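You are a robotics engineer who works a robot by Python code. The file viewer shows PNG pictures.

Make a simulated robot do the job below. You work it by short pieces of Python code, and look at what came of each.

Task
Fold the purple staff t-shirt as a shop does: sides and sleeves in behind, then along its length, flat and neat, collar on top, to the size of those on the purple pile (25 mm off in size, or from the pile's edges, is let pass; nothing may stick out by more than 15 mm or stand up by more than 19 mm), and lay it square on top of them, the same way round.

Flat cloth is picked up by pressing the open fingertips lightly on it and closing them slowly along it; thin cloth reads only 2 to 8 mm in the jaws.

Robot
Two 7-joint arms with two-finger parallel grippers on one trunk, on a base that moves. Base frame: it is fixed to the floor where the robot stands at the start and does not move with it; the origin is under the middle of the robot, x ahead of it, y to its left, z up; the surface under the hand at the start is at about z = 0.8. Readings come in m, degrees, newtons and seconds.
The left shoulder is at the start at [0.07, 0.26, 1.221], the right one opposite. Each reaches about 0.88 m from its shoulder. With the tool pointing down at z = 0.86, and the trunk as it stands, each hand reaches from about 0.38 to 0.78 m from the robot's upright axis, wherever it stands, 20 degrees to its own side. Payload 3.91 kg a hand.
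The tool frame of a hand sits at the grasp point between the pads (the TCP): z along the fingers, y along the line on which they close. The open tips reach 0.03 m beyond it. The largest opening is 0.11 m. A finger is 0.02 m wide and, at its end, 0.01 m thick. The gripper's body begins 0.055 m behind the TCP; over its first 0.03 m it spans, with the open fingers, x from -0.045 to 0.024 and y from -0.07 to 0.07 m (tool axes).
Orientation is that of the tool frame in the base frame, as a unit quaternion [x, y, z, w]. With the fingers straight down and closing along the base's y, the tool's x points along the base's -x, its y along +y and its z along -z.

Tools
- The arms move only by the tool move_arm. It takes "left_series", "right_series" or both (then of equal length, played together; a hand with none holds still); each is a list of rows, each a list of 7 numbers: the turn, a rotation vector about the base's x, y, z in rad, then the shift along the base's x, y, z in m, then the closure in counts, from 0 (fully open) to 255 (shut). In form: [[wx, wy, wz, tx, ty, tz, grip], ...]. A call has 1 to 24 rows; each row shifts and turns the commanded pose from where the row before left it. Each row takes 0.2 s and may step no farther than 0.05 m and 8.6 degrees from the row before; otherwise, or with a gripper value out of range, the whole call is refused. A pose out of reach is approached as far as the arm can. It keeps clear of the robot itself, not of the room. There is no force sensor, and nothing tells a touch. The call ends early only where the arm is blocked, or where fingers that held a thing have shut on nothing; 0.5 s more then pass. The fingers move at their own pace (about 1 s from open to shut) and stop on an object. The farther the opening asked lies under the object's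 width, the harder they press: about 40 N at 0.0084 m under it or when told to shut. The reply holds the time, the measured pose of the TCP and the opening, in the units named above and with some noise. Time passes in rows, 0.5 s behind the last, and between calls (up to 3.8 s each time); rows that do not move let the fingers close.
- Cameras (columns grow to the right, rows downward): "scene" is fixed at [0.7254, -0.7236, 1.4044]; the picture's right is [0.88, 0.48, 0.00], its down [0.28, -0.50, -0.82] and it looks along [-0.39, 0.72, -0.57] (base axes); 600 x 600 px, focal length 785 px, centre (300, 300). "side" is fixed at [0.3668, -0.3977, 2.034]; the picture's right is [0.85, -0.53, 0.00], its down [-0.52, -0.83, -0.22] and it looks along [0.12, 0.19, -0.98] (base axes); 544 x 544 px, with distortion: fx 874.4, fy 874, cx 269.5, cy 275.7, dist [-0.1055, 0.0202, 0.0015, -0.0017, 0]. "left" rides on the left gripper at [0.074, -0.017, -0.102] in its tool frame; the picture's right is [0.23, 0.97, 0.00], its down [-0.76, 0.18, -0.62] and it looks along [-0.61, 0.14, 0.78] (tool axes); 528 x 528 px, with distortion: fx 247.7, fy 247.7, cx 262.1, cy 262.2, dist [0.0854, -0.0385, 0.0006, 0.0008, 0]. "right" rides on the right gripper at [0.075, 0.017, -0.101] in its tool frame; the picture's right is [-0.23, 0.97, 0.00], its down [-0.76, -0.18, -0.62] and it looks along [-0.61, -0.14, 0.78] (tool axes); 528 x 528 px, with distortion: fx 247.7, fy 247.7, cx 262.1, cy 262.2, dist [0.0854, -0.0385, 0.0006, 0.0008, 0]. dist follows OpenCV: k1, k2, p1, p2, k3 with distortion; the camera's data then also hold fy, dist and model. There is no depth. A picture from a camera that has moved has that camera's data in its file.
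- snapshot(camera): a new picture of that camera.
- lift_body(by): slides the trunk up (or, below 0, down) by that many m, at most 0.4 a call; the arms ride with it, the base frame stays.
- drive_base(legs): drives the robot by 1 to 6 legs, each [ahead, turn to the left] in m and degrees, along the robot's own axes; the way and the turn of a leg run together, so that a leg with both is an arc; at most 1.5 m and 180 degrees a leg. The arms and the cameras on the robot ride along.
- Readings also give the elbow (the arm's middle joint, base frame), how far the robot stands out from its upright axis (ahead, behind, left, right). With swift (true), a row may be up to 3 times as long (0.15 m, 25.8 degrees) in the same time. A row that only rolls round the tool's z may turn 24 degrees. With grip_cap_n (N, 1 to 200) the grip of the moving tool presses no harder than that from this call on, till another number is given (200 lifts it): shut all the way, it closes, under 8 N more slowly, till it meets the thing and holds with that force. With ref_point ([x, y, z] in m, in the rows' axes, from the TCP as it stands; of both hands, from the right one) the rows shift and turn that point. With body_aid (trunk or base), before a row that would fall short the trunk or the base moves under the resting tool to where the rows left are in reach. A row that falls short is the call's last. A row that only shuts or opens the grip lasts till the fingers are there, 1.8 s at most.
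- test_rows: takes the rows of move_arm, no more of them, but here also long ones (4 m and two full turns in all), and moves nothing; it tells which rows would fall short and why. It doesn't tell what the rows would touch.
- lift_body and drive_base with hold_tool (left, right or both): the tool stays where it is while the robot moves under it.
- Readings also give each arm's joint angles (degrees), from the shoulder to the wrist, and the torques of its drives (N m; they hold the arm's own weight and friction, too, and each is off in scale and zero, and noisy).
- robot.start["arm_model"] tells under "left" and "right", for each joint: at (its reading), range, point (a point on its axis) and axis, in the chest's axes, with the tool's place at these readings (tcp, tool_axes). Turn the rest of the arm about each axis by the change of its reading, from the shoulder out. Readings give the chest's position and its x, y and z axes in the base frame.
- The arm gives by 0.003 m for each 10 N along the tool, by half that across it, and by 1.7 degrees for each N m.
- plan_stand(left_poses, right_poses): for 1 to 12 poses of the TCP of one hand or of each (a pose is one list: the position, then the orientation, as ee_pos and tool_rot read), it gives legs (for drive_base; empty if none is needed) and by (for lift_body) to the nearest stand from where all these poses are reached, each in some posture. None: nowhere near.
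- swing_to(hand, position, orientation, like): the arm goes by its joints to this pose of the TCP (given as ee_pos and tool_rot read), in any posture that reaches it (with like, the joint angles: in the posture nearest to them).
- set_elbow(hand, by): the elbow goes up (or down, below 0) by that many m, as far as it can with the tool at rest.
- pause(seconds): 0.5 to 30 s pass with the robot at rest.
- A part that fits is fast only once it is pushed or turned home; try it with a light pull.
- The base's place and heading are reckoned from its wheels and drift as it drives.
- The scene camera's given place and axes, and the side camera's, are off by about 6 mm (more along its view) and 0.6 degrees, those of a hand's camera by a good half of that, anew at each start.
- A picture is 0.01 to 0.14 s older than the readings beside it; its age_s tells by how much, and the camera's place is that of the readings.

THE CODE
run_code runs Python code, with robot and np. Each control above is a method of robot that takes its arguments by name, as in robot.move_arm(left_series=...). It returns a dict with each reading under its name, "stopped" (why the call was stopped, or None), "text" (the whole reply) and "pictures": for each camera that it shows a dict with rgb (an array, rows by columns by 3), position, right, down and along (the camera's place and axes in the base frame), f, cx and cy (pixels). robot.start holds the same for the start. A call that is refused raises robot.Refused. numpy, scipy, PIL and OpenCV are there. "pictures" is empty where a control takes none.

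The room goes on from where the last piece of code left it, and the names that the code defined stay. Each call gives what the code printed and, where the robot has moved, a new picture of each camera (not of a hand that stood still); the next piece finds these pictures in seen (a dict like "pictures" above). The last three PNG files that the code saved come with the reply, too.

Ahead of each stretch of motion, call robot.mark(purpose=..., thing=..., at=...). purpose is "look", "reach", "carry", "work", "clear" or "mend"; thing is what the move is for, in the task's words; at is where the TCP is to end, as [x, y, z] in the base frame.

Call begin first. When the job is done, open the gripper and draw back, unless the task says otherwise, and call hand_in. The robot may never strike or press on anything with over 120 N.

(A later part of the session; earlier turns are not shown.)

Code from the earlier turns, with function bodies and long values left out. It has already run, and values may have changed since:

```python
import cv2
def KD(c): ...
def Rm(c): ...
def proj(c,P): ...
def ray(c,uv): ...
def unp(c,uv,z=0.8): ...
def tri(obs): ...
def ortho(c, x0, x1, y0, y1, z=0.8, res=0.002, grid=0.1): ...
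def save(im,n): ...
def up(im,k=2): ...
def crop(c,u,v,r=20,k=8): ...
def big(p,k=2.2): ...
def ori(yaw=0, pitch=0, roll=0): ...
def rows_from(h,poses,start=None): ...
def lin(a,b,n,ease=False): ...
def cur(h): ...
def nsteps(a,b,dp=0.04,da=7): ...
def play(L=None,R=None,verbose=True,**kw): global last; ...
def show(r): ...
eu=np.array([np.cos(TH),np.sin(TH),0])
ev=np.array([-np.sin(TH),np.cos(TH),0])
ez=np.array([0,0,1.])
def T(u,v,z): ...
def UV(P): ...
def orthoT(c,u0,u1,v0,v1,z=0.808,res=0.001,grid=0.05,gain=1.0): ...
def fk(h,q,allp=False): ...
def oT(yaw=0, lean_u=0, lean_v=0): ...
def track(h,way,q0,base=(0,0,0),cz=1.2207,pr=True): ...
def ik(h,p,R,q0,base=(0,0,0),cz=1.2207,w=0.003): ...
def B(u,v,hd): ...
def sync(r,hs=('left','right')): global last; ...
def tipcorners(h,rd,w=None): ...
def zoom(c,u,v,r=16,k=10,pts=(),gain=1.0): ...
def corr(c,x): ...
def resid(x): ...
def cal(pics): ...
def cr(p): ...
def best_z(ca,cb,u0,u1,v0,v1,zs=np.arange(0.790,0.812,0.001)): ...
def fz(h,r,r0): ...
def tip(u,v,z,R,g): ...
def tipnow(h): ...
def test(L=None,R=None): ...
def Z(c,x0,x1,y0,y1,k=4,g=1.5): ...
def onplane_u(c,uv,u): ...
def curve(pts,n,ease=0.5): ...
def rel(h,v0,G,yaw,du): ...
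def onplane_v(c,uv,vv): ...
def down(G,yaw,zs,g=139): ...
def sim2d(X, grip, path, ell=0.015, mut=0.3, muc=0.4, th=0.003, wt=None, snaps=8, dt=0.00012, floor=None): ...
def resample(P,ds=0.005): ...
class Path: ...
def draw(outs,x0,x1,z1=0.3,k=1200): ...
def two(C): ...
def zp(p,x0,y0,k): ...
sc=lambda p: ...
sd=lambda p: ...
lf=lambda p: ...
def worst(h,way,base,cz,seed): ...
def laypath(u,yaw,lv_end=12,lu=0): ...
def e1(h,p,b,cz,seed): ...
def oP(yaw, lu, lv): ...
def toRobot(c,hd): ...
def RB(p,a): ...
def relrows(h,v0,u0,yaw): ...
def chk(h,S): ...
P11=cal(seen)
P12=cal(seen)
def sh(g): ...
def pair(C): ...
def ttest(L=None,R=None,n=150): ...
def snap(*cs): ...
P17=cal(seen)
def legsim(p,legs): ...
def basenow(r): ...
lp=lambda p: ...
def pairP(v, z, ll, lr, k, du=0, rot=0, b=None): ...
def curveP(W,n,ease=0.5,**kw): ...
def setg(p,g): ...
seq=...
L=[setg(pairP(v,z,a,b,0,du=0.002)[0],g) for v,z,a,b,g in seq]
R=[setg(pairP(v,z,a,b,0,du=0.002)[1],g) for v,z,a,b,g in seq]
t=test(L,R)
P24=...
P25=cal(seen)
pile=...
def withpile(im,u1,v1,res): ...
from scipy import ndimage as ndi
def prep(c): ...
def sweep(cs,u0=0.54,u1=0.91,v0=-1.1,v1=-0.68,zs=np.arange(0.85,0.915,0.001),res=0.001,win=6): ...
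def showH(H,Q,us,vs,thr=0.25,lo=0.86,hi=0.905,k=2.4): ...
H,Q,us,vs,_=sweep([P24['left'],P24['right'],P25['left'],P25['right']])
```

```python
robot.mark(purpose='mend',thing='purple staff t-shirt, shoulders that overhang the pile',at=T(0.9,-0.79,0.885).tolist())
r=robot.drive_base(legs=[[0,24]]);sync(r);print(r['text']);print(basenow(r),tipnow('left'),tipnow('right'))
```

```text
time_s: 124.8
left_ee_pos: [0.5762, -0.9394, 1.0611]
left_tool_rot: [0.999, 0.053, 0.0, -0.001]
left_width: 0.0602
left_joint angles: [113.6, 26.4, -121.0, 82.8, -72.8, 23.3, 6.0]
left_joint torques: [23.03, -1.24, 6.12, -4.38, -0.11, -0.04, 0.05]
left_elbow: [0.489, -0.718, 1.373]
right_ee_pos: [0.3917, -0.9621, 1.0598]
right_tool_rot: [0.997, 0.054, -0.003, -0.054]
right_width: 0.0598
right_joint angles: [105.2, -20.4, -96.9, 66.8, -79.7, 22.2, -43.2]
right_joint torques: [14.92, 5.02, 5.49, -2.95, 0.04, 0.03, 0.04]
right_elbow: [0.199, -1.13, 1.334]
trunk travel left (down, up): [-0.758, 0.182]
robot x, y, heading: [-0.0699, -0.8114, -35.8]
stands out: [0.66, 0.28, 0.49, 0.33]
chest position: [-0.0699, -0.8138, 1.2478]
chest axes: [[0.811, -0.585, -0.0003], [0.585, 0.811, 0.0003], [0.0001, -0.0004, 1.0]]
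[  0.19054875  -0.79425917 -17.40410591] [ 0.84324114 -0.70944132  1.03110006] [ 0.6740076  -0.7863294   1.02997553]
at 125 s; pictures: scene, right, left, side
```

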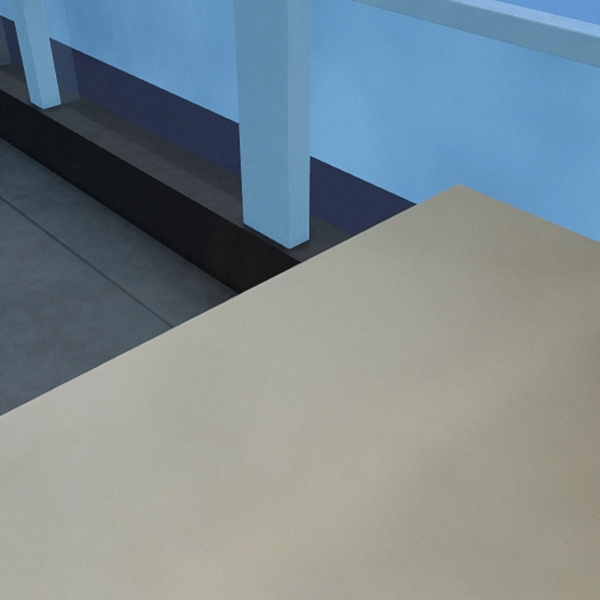

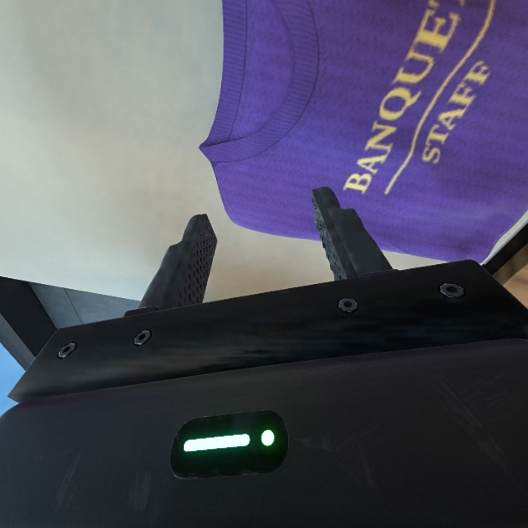

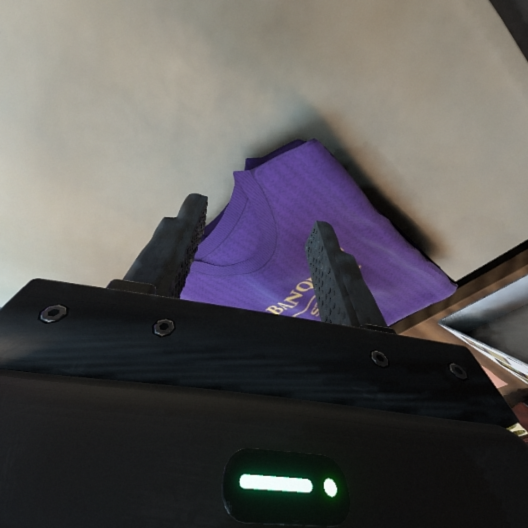

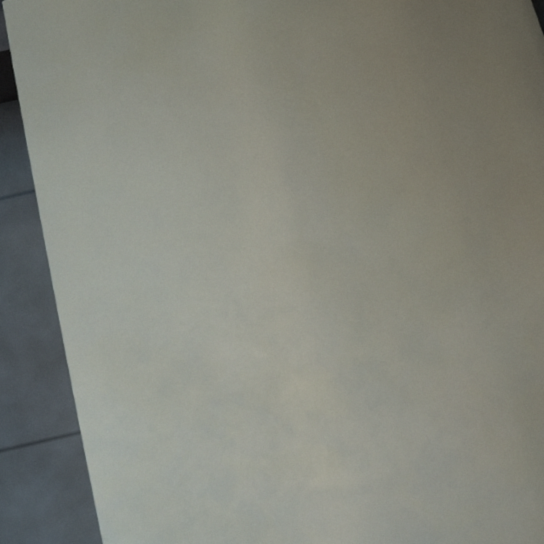

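```python
names=[n for n in globals() if callable(globals()[n]) and not n.startswith('_')]
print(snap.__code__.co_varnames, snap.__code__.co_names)
cs=snap('left','right')
print(type(cs), cs.keys() if hasattr(cs,'keys') else len(cs))
from PIL import Image
a=np.hstack([cs['left']['rgb'],cs['right']['rgb']])
im=Image.fromarray(a).resize((2112,1056),Image.LANCZOS)
im=np.clip(np.array(im).astype(float)*1.4,0,255).astype(np.uint8)
Image.fromarray(im).save('a.png')
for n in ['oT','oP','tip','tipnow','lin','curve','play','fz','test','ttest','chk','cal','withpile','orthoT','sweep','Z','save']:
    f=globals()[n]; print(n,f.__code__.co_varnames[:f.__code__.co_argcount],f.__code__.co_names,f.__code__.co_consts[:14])
```

```text
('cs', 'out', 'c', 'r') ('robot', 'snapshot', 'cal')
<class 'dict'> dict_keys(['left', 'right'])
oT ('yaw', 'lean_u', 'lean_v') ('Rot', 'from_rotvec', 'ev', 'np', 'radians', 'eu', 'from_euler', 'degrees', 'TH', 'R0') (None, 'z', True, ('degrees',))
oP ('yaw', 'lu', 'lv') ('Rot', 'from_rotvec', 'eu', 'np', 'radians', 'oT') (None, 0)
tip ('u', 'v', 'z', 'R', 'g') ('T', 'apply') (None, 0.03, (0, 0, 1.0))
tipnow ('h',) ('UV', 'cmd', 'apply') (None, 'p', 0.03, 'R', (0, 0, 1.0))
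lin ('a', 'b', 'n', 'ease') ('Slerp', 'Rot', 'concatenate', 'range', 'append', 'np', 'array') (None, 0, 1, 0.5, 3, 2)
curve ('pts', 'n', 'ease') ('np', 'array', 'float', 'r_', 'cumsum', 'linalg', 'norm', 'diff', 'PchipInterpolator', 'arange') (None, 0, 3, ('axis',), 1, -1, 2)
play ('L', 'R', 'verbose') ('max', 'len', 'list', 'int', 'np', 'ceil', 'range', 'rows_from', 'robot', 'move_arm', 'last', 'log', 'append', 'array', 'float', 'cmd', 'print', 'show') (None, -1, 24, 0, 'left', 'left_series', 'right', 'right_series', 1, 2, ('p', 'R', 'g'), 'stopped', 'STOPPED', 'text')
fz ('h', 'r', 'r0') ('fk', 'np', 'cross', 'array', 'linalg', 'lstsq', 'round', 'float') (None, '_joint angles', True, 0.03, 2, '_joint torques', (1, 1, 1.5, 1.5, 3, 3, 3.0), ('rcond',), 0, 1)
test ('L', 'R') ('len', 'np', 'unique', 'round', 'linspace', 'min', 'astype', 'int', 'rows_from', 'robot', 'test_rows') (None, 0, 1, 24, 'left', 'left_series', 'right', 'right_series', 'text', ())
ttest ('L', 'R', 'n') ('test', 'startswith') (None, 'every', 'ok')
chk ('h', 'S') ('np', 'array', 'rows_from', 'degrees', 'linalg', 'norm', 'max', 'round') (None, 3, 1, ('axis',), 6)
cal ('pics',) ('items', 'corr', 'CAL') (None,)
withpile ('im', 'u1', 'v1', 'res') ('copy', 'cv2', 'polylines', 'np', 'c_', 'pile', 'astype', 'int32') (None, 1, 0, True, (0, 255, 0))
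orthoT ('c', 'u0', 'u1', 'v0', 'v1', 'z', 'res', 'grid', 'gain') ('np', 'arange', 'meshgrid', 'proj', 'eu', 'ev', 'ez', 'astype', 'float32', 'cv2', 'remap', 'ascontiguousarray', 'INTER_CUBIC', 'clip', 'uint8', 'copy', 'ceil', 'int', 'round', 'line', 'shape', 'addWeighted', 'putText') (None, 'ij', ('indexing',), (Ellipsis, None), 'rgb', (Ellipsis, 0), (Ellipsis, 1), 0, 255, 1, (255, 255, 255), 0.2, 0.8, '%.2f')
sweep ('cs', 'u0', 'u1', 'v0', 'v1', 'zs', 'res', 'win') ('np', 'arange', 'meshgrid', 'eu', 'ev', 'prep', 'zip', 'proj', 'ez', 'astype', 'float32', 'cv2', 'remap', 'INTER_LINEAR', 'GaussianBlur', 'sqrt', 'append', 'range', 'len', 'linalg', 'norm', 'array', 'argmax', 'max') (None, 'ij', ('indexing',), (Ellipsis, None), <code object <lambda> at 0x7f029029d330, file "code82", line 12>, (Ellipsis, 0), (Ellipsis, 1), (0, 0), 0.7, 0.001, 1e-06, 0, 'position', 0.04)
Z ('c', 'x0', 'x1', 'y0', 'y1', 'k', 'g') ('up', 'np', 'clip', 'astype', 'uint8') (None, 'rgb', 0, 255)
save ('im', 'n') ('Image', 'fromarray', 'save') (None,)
at 125 s; pictures: none, as the robot has not moved
```

```python
import os
print(os.getcwd(), os.listdir('.')[:20])
save(im,'a.png')
```

```text
/workdir/runs/start0 ['now.json', '.link', '.new', 'a.png', '.mark', 'c.png', '.shown', 'printed.txt', 'pics', 'o.png', 'b.png']
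at 125 s; pictures: none, as the robot has not moved
```

View /workdir/runs/start0/a.png

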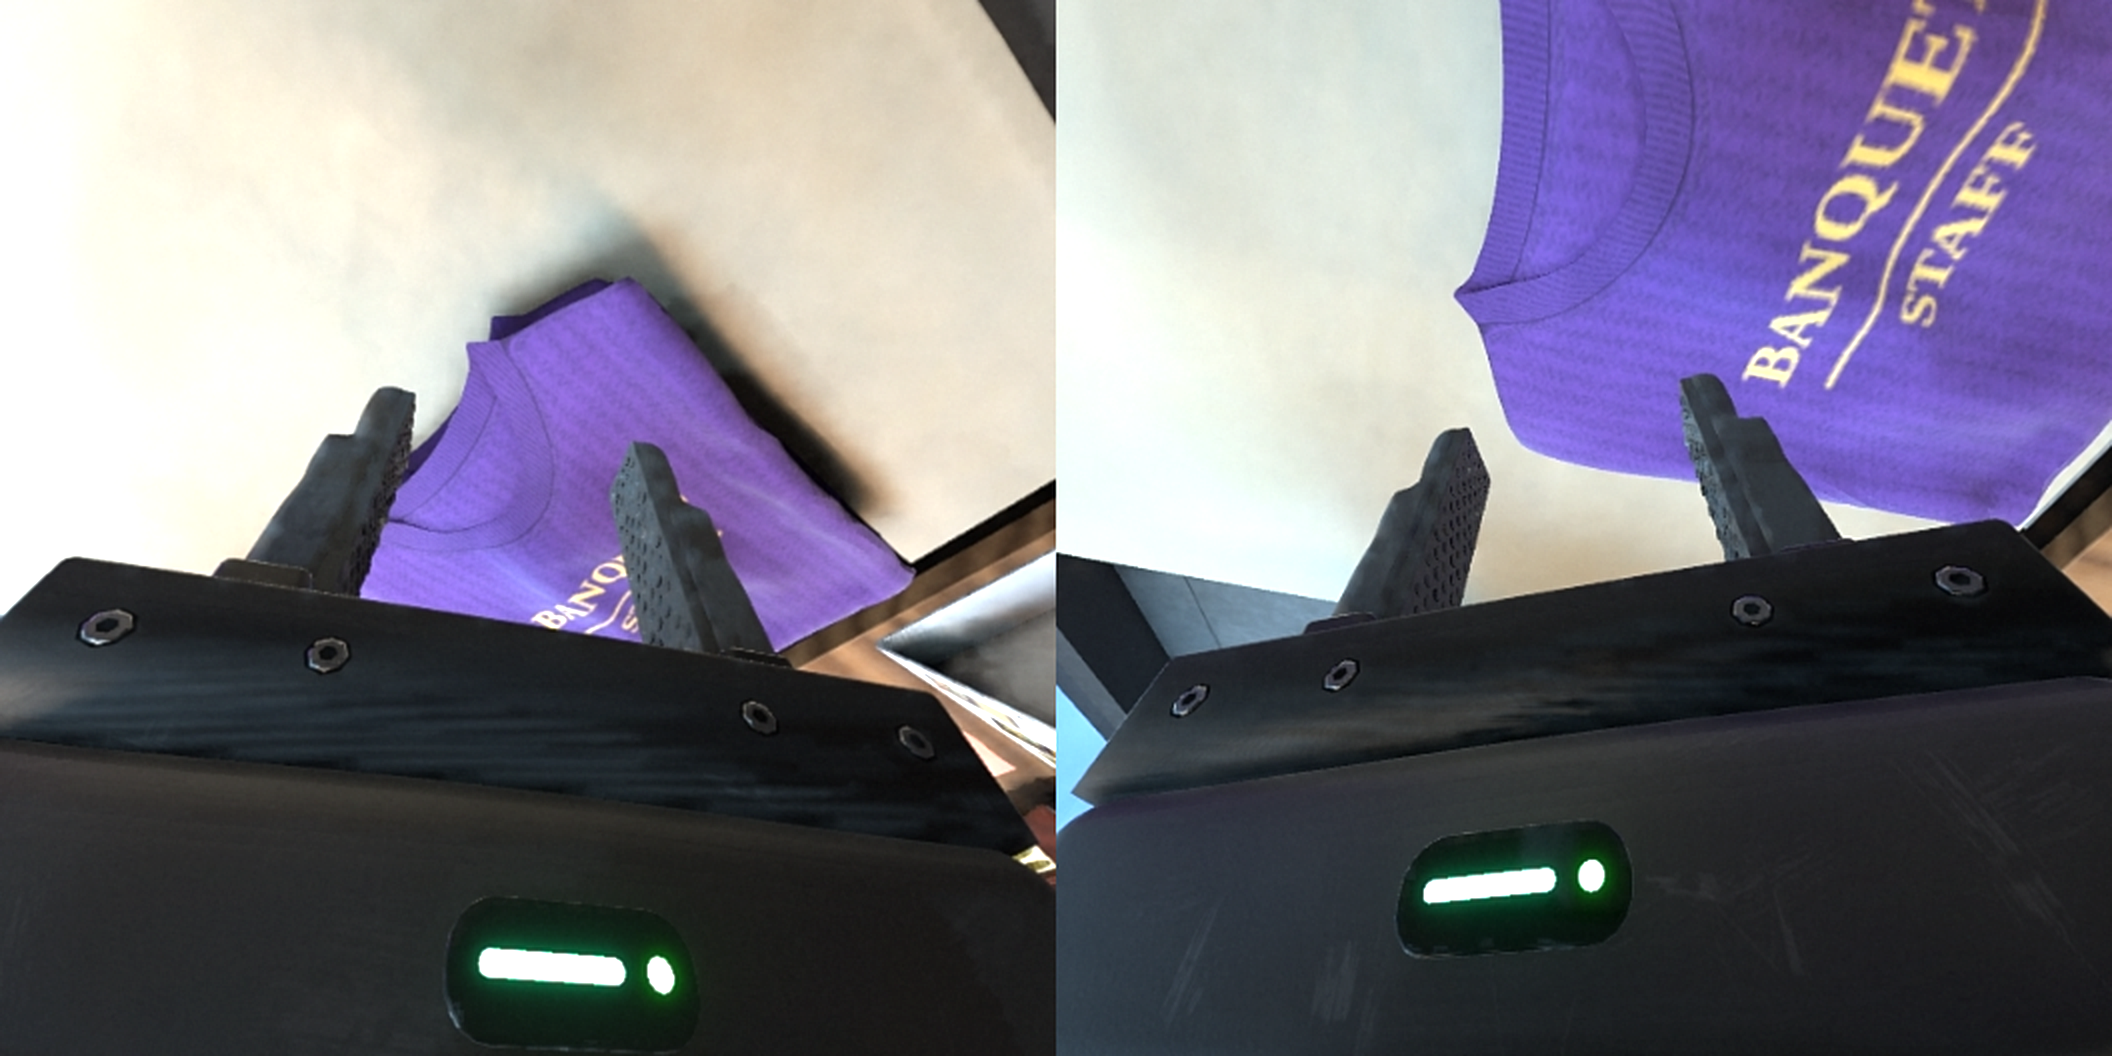

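```python
u0,u1,v0,v1=0.52,0.94,-1.12,-0.64
ims=[withpile(orthoT(cs[h],u0,u1,v0,v1,z=0.868,res=0.0006,gain=1.3),u1,v1,0.0006) for h in ('left','right')]
save(np.hstack(ims),'a.png')
print(ims[0].shape)
for h in ('left','right'): print(h,UV(cs[h]['position']),tipnow(h))
```

```text
(700, 801, 3)
left [ 0.90087095 -0.66696075  1.15986917] [ 0.84324114 -0.70944132  1.03110006]
right [ 0.74937405 -0.78510934  1.15904775] [ 0.6740076  -0.7863294   1.02997553]
at 125 s; pictures: a.png
```

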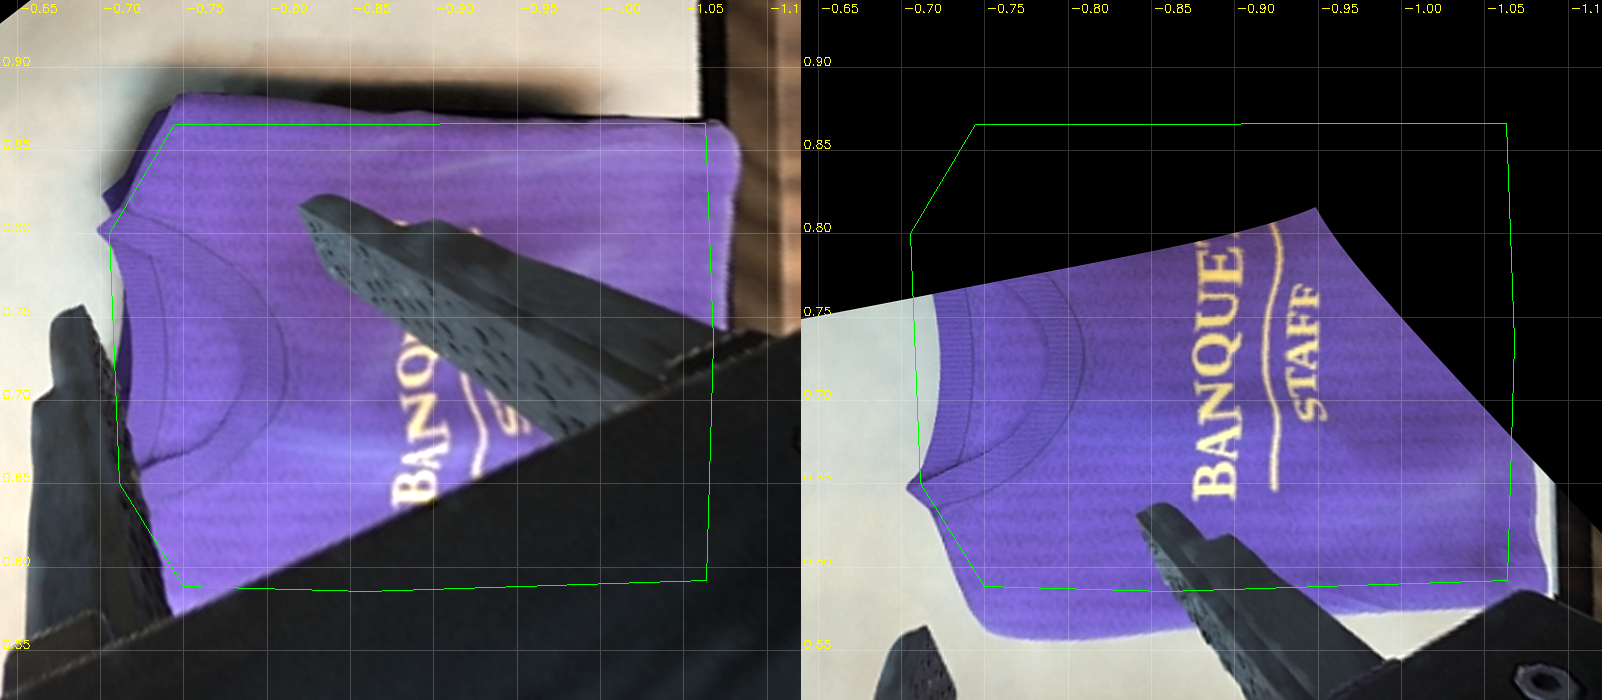

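```python
import time
st=cal(robot.start['pictures'])
print(st.keys())
im=orthoT(st['side'],0.15,1.25,-0.35,0.75,z=0.806,res=0.001)
save(im,'a.png')
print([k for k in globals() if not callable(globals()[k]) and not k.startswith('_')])
print(sorted(os.listdir('pics'))[-30:], len(os.listdir('pics')))
```

```text
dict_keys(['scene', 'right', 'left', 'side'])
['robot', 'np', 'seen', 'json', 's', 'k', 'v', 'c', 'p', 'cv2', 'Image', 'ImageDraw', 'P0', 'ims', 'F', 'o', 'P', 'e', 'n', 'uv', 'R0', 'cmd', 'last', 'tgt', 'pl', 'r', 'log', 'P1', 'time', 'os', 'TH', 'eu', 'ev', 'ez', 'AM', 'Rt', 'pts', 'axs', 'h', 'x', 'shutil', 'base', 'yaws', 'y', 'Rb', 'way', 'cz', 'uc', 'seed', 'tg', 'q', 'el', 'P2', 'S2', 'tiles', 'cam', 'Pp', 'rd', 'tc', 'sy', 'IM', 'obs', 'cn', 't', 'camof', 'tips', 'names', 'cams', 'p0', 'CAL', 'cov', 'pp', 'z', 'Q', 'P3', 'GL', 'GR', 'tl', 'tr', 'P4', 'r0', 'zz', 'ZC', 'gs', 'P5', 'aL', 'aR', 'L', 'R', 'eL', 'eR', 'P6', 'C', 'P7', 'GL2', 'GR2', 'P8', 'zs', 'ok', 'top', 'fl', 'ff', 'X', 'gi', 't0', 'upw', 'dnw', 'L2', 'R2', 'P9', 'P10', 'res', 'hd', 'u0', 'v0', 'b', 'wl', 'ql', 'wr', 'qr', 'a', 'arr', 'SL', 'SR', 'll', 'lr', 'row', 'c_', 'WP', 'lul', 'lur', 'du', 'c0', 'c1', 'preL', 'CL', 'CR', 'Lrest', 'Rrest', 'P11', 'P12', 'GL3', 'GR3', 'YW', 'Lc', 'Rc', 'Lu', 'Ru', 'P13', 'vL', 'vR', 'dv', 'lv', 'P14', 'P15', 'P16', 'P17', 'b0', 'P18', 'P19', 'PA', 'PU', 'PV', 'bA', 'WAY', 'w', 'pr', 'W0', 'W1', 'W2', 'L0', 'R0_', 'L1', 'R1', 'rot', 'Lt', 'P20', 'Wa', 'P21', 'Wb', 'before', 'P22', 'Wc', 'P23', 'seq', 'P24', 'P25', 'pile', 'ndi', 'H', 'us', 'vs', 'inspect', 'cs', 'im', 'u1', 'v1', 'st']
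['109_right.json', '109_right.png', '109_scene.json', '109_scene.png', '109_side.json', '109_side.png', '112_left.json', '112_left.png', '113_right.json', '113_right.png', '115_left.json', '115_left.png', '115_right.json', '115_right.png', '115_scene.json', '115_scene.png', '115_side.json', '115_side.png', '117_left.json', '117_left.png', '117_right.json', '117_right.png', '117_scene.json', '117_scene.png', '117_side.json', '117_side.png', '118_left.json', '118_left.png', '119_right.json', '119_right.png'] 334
at 125 s; pictures: a.png
```

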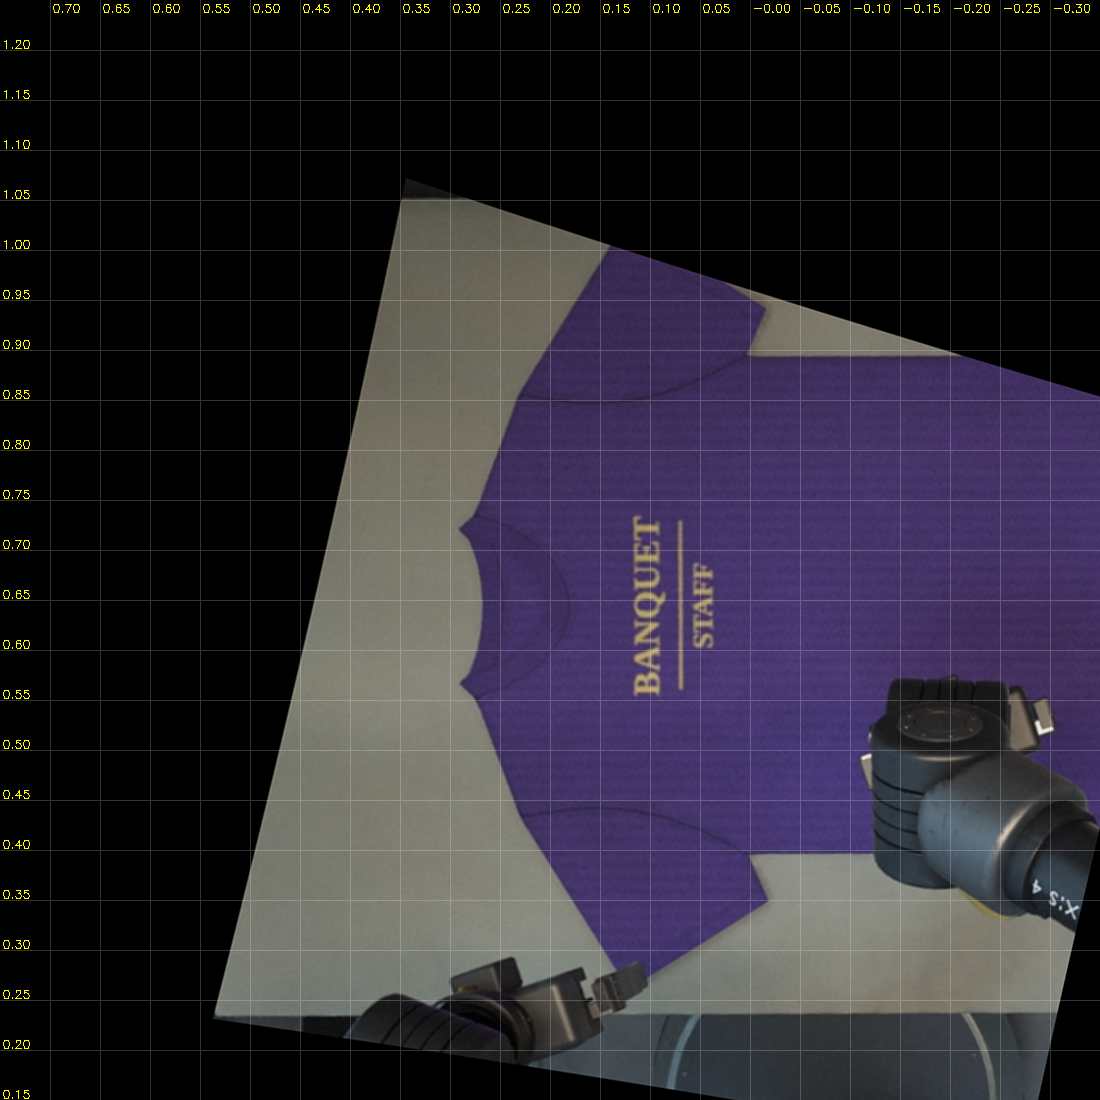

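```python
import shutil as _sh
print(_sh.which('gcc'),_sh.which('cc'),_sh.which('clang'),os.cpu_count())
try:
    import numba; print('numba',numba.__version__)
except Exception as e: print('no numba')
tiles=[]
for n in ['P13','P14','P15','P16','P17','P18','P19','P20','P21','P22','P23','P24','P25']:
    P_=globals()[n]; print(n,list(P_.keys()),[ (h,np.round(UV(P_[h]['position']),3).tolist()) for h in ('left','right') if h in P_])
def sheet(lst,w=4,s=500,g=1.4):
    T_=[]
    for n,h in lst:
        P_=globals()[n]
        a=cv2.resize(np.clip(P_[h]['rgb']*g,0,255).astype(np.uint8),(s,s),interpolation=cv2.INTER_CUBIC)
        cv2.putText(a,n+' '+h,(5,20),0,0.7,(255,255,0),2); T_.append(a)
    while len(T_)%w: T_.append(np.zeros_like(T_[0]))
    return np.vstack([np.hstack(T_[i:i+w]) for i in range(0,len(T_),w)])
save(sheet([(n,h) for n in ['P13','P14','P15'] for h in ('scene','side','left','right') if h in globals()[n]],s=420),'a.png')
```

```text
None None None 2
no numba
P13 ['scene', 'right', 'left', 'side'] [('left', [0.62, -0.041, 0.934]), ('right', [0.435, -0.074, 0.937])]
P14 ['scene', 'right', 'left', 'side'] [('left', [0.622, 0.0, 1.369]), ('right', [0.435, -0.033, 1.371])]
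P15 ['scene', 'side', 'left', 'right'] [('left', [0.621, 0.0, 1.369]), ('right', [0.434, -0.033, 1.372])]
P16 ['scene', 'side', 'left', 'right'] [('left', [0.628, 0.0, 1.371]), ('right', [0.443, -0.045, 1.358])]
P17 ['scene', 'right', 'left', 'side'] [('left', [0.618, 0.0, 1.372]), ('right', [0.442, -0.039, 1.366])]
P18 ['scene', 'right', 'left', 'side'] [('left', [0.071, -1.777, 1.372]), ('right', [-0.01, -1.616, 1.366])]
P19 ['scene', 'right', 'left', 'side'] [('left', [0.798, -0.688, 1.402]), ('right', [0.631, -0.757, 1.397])]
P20 ['left', 'right'] [('left', [0.884, -0.666, 1.347]), ('right', [0.708, -0.729, 1.323])]
P21 ['scene', 'right', 'left', 'side'] [('left', [0.893, -0.766, 1.216]), ('right', [0.718, -0.844, 1.185])]
P22 ['scene', 'right', 'left', 'side'] [('left', [0.891, -0.845, 1.159]), ('right', [0.711, -0.935, 1.124])]
P23 ['scene', 'right', 'left', 'side'] [('left', [0.889, -1.051, 1.007]), ('right', [0.704, -1.09, 1.001])]
P24 ['left', 'right'] [('left', [0.891, -1.046, 1.045]), ('right', [0.705, -1.091, 1.042])]
P25 ['scene', 'right', 'left', 'side'] [('left', [0.891, -0.969, 1.159]), ('right', [0.705, -1.015, 1.159])]
at 125 s; pictures: a.png
```

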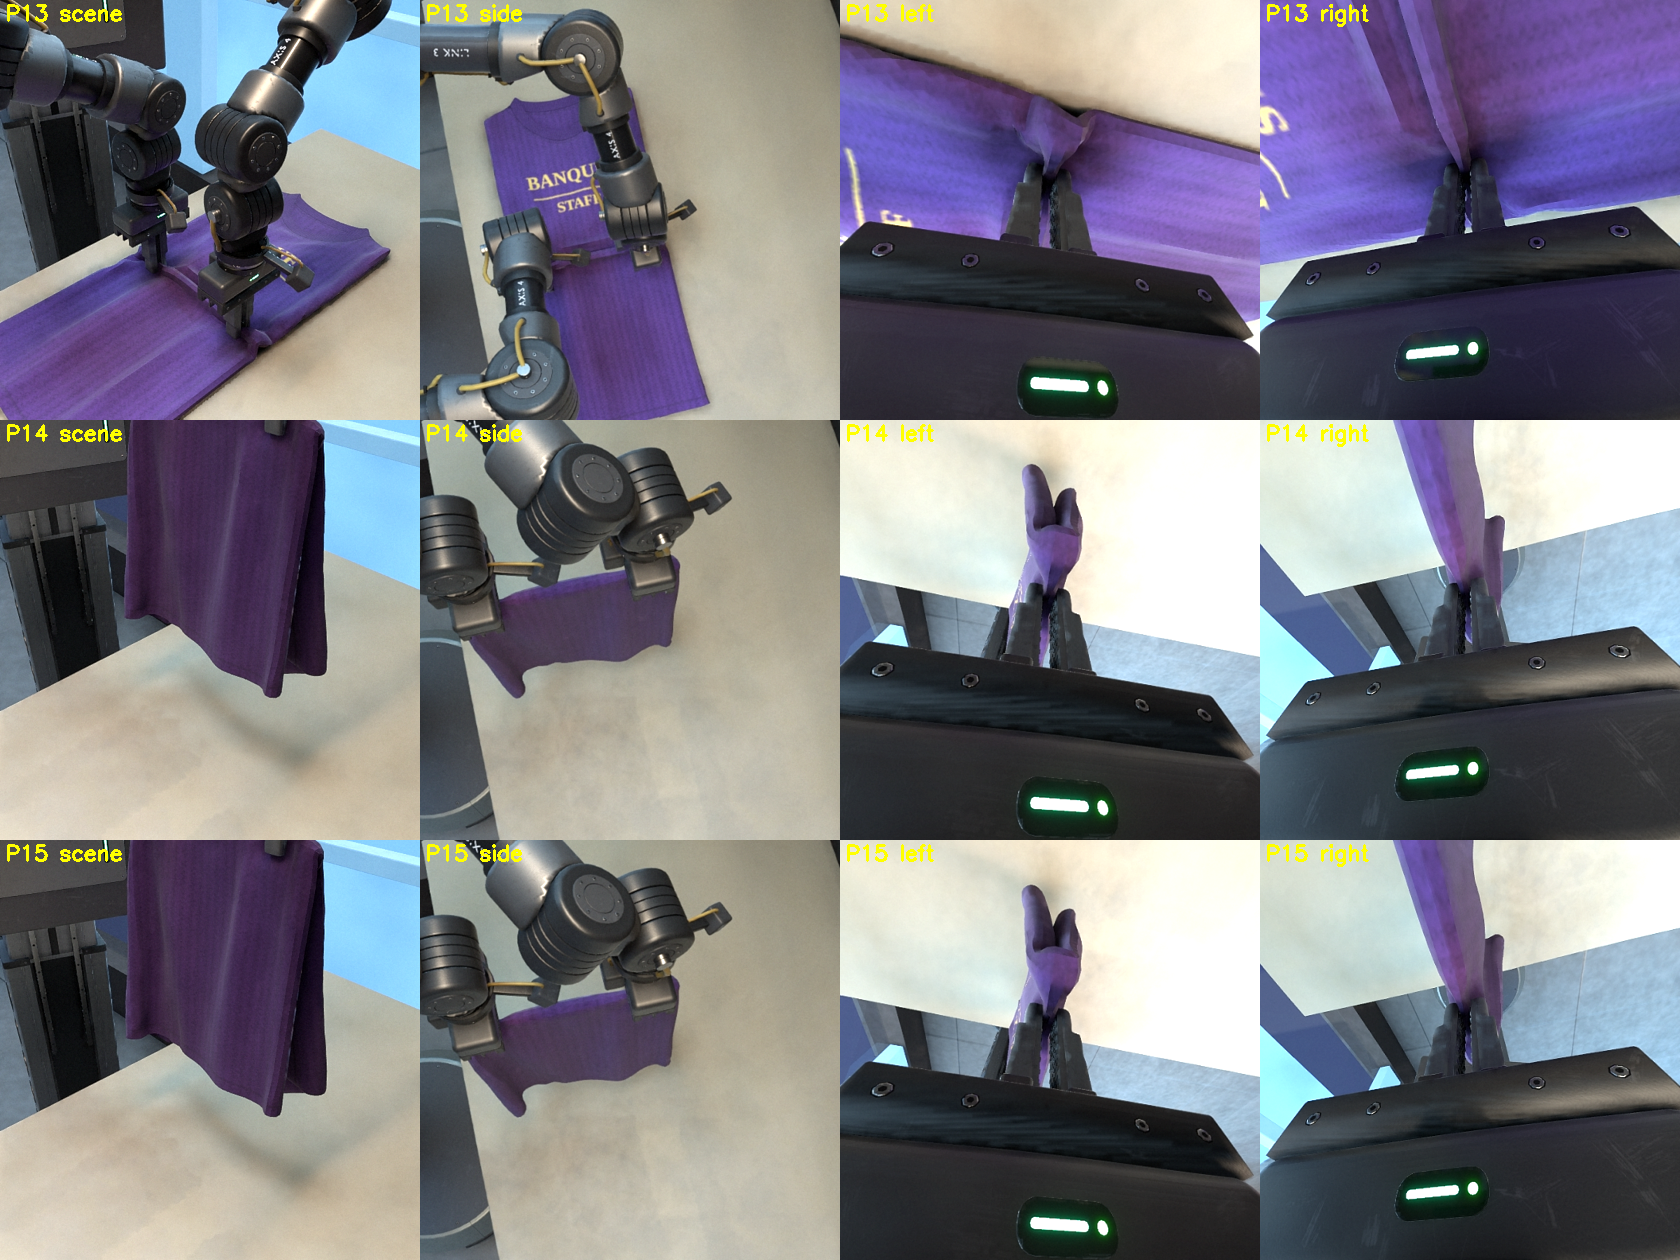

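```python
save(sheet([(n,h) for n in ['P19','P20','P21','P22','P23','P24','P25'] for h in ('left','right')]+[('P19','scene'),('P19','side')],s=420),'a.png')
```

```text
at 125 s; pictures: a.png
```

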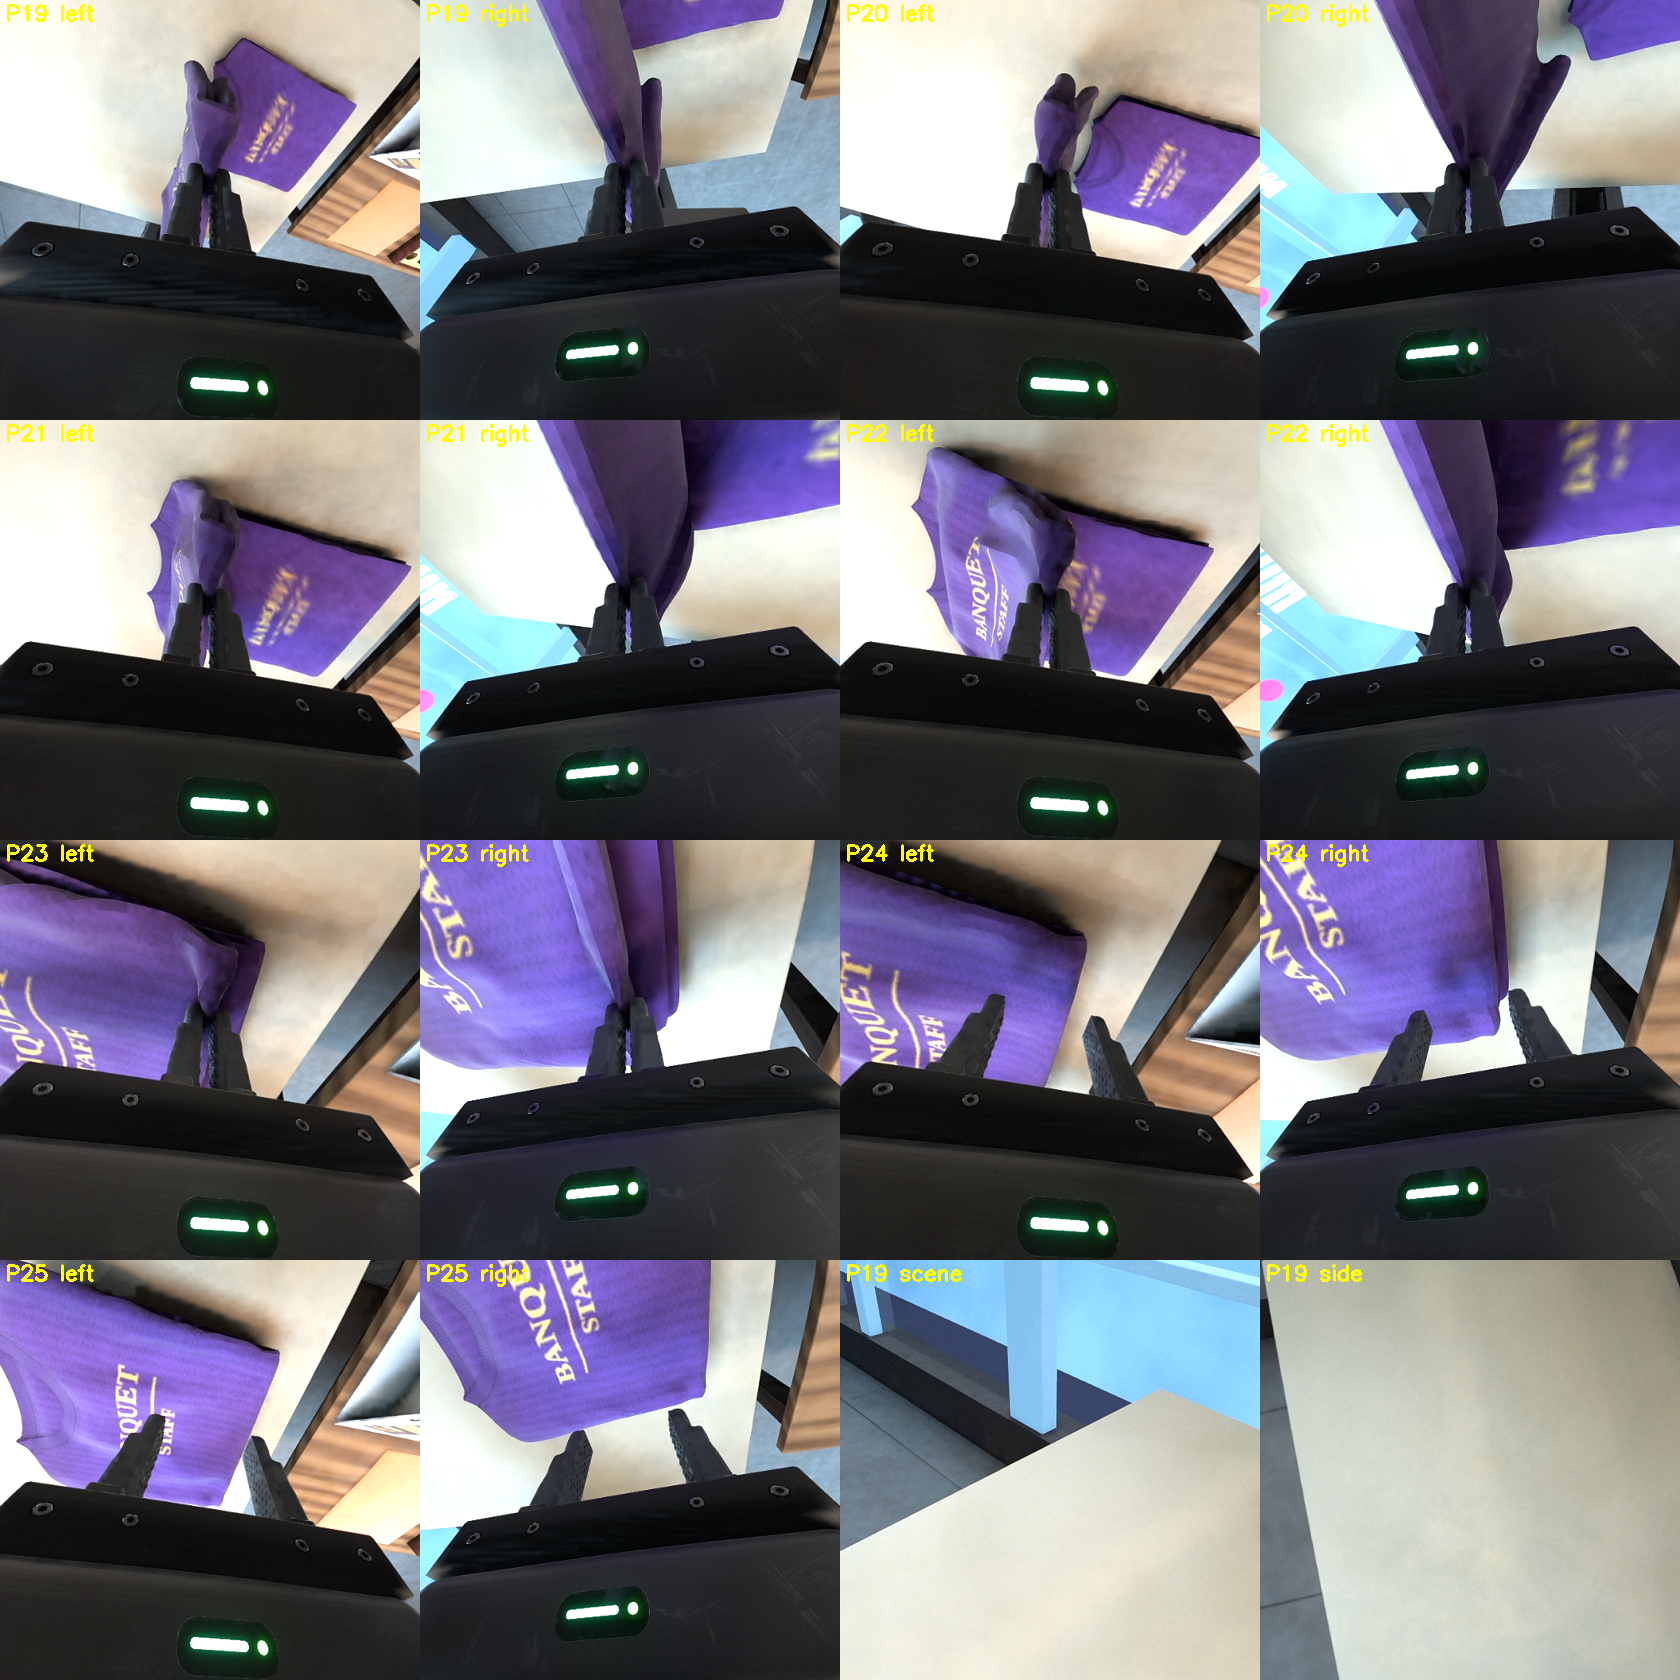

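```python
def gridz(c,x0,x1,y0,y1,k,g=1.5,step=20):
    a=Z(c,x0,x1,y0,y1,k,g).copy()
    for x in range(int(np.ceil(x0/step))*step,x1,step):
        X_=int((x-x0+.5)*k); cv2.line(a,(X_,0),(X_,8),(255,255,0),1); cv2.putText(a,str(x),(X_-12,20),0,0.4,(255,255,0),1)
    for y in range(int(np.ceil(y0/step))*step,y1,step):
        Y_=int((y-y0+.5)*k); cv2.line(a,(0,Y_),(8,Y_),(255,255,0),1); cv2.putText(a,str(y),(10,Y_+4),0,0.4,(255,255,0),1)
    return a
a=gridz(P17['scene'],150,510,0,420,2,1.8); b=gridz(P17['side'],40,400,60,480,2,1.8)
save(np.hstack([a,b]),'a.png')
print(UV(P17['scene']['position']),UV(P17['side']['position']))
```

```text
[ 0.91542861 -0.45720609  1.39865016] [ 0.47416786 -0.26152023  2.03354293]
at 125 s; pictures: a.png
```

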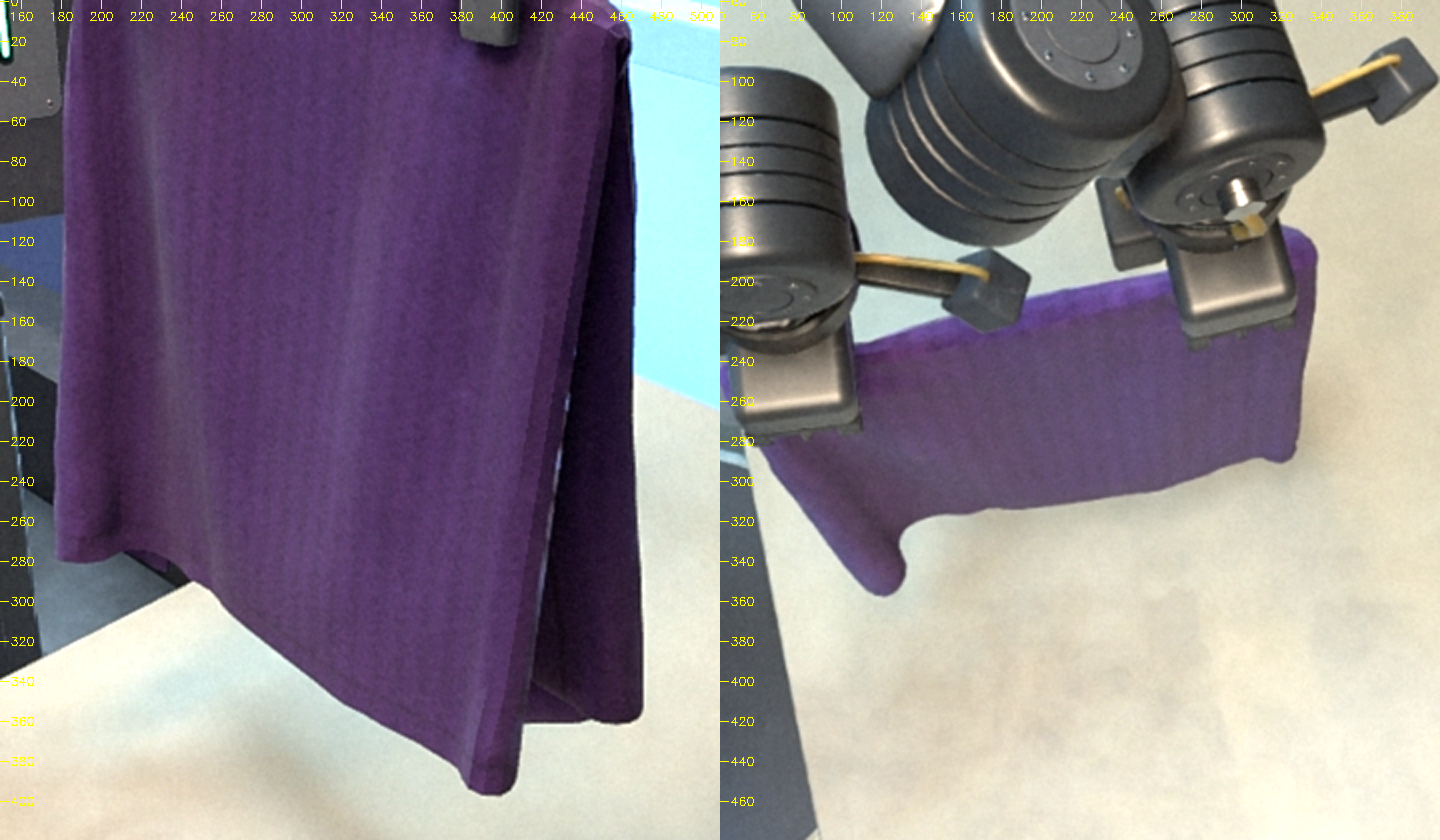

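```python
sc_,sd_=P17['scene'],P17['side']
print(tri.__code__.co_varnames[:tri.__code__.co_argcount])
hem_side=[(112,352),(122,357),(131,348),(129,335),(130,325),(140,318),(160,316),(180,314),(220,309),(260,303),(290,293),(305,288),(320,290),(327,284)]
for z in (0.87,0.88,0.89,0.90):
    pts_=np.array([unp(sd_,p_,z) for p_ in hem_side])
    print(z,np.round(proj(sc_,pts_),0)[[1,4,7,9,12]].tolist(), 'arc',np.linalg.norm(np.diff(pts_,axis=0),axis=1).sum().round(3))
print(np.round([UV(unp(sd_,p_,0.885)) for p_ in hem_side],3))
```

```text
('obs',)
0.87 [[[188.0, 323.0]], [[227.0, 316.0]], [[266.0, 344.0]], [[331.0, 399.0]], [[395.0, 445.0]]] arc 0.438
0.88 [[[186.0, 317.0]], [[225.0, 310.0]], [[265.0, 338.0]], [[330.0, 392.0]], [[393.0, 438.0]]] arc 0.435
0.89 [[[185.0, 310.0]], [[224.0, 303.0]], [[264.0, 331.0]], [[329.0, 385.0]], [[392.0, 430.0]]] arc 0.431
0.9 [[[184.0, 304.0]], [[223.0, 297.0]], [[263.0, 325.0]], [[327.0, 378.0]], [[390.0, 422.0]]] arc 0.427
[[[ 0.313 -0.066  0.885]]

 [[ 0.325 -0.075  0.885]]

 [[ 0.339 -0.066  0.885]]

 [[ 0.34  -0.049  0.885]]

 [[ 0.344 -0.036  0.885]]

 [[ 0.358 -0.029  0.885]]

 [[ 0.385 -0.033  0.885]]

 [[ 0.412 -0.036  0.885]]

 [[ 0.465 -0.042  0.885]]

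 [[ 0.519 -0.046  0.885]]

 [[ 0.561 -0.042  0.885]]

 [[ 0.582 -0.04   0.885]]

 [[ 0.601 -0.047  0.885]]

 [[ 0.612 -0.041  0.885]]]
at 125 s; pictures: none, as the robot has not moved
```

```python
for z in (0.92,0.93,0.94,0.95):
    pts_=np.array([unp(sd_,p_,z) for p_ in hem_side]).reshape(-1,3)
    print(z,np.round(proj(sc_,pts_),0)[[1,4,7,9,12]].tolist(), 'arc',np.linalg.norm(np.diff(pts_,axis=0),axis=1).sum().round(3))
print(np.round(UV(np.array([unp(sd_,p_,0.937) for p_ in hem_side]).reshape(-1,3)),3).tolist())
for P_,n in ((P12,'P12'),(P11,'P11')):
    print(n,[(h,np.round(UV(P_[h]['position']),3).tolist()) for h in ('left','right') if h in P_])
a=orthoT(P12['side'],0.30,0.75,-0.45,0.35,z=0.808,res=0.0008,gain=1.6)
b=orthoT(P12['scene'],0.30,0.75,-0.45,0.35,z=0.808,res=0.0008,gain=1.6)
save(np.vstack([a,b]),'a.png')
```

```text
0.92 [[181.0, 291.0], [220.0, 284.0], [260.0, 311.0], [324.0, 363.0], [387.0, 407.0]] arc 0.327
0.93 [[180.0, 284.0], [219.0, 278.0], [258.0, 304.0], [323.0, 356.0], [385.0, 399.0]] arc 0.324
0.94 [[179.0, 278.0], [218.0, 271.0], [257.0, 297.0], [321.0, 348.0], [384.0, 391.0]] arc 0.321
0.95 [[177.0, 271.0], [216.0, 264.0], [256.0, 290.0], [320.0, 340.0], [382.0, 382.0]] arc 0.318
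[[0.32, -0.075, 0.937], [0.332, -0.084, 0.937], [0.345, -0.075, 0.937], [0.346, -0.058, 0.937], [0.349, -0.046, 0.937], [0.364, -0.04, 0.937], [0.389, -0.043, 0.937], [0.414, -0.046, 0.937], [0.465, -0.052, 0.937], [0.517, -0.056, 0.937], [0.557, -0.052, 0.937], [0.577, -0.05, 0.937], [0.595, -0.057, 0.937], [0.606, -0.051, 0.937]]
P12 [('left', [0.649, -0.075, 1.029]), ('right', [0.435, -0.108, 1.031])]
P11 [('left', [0.596, 0.292, 1.024]), ('right', [0.56, -0.42, 1.032])]
at 125 s; pictures: a.png
```

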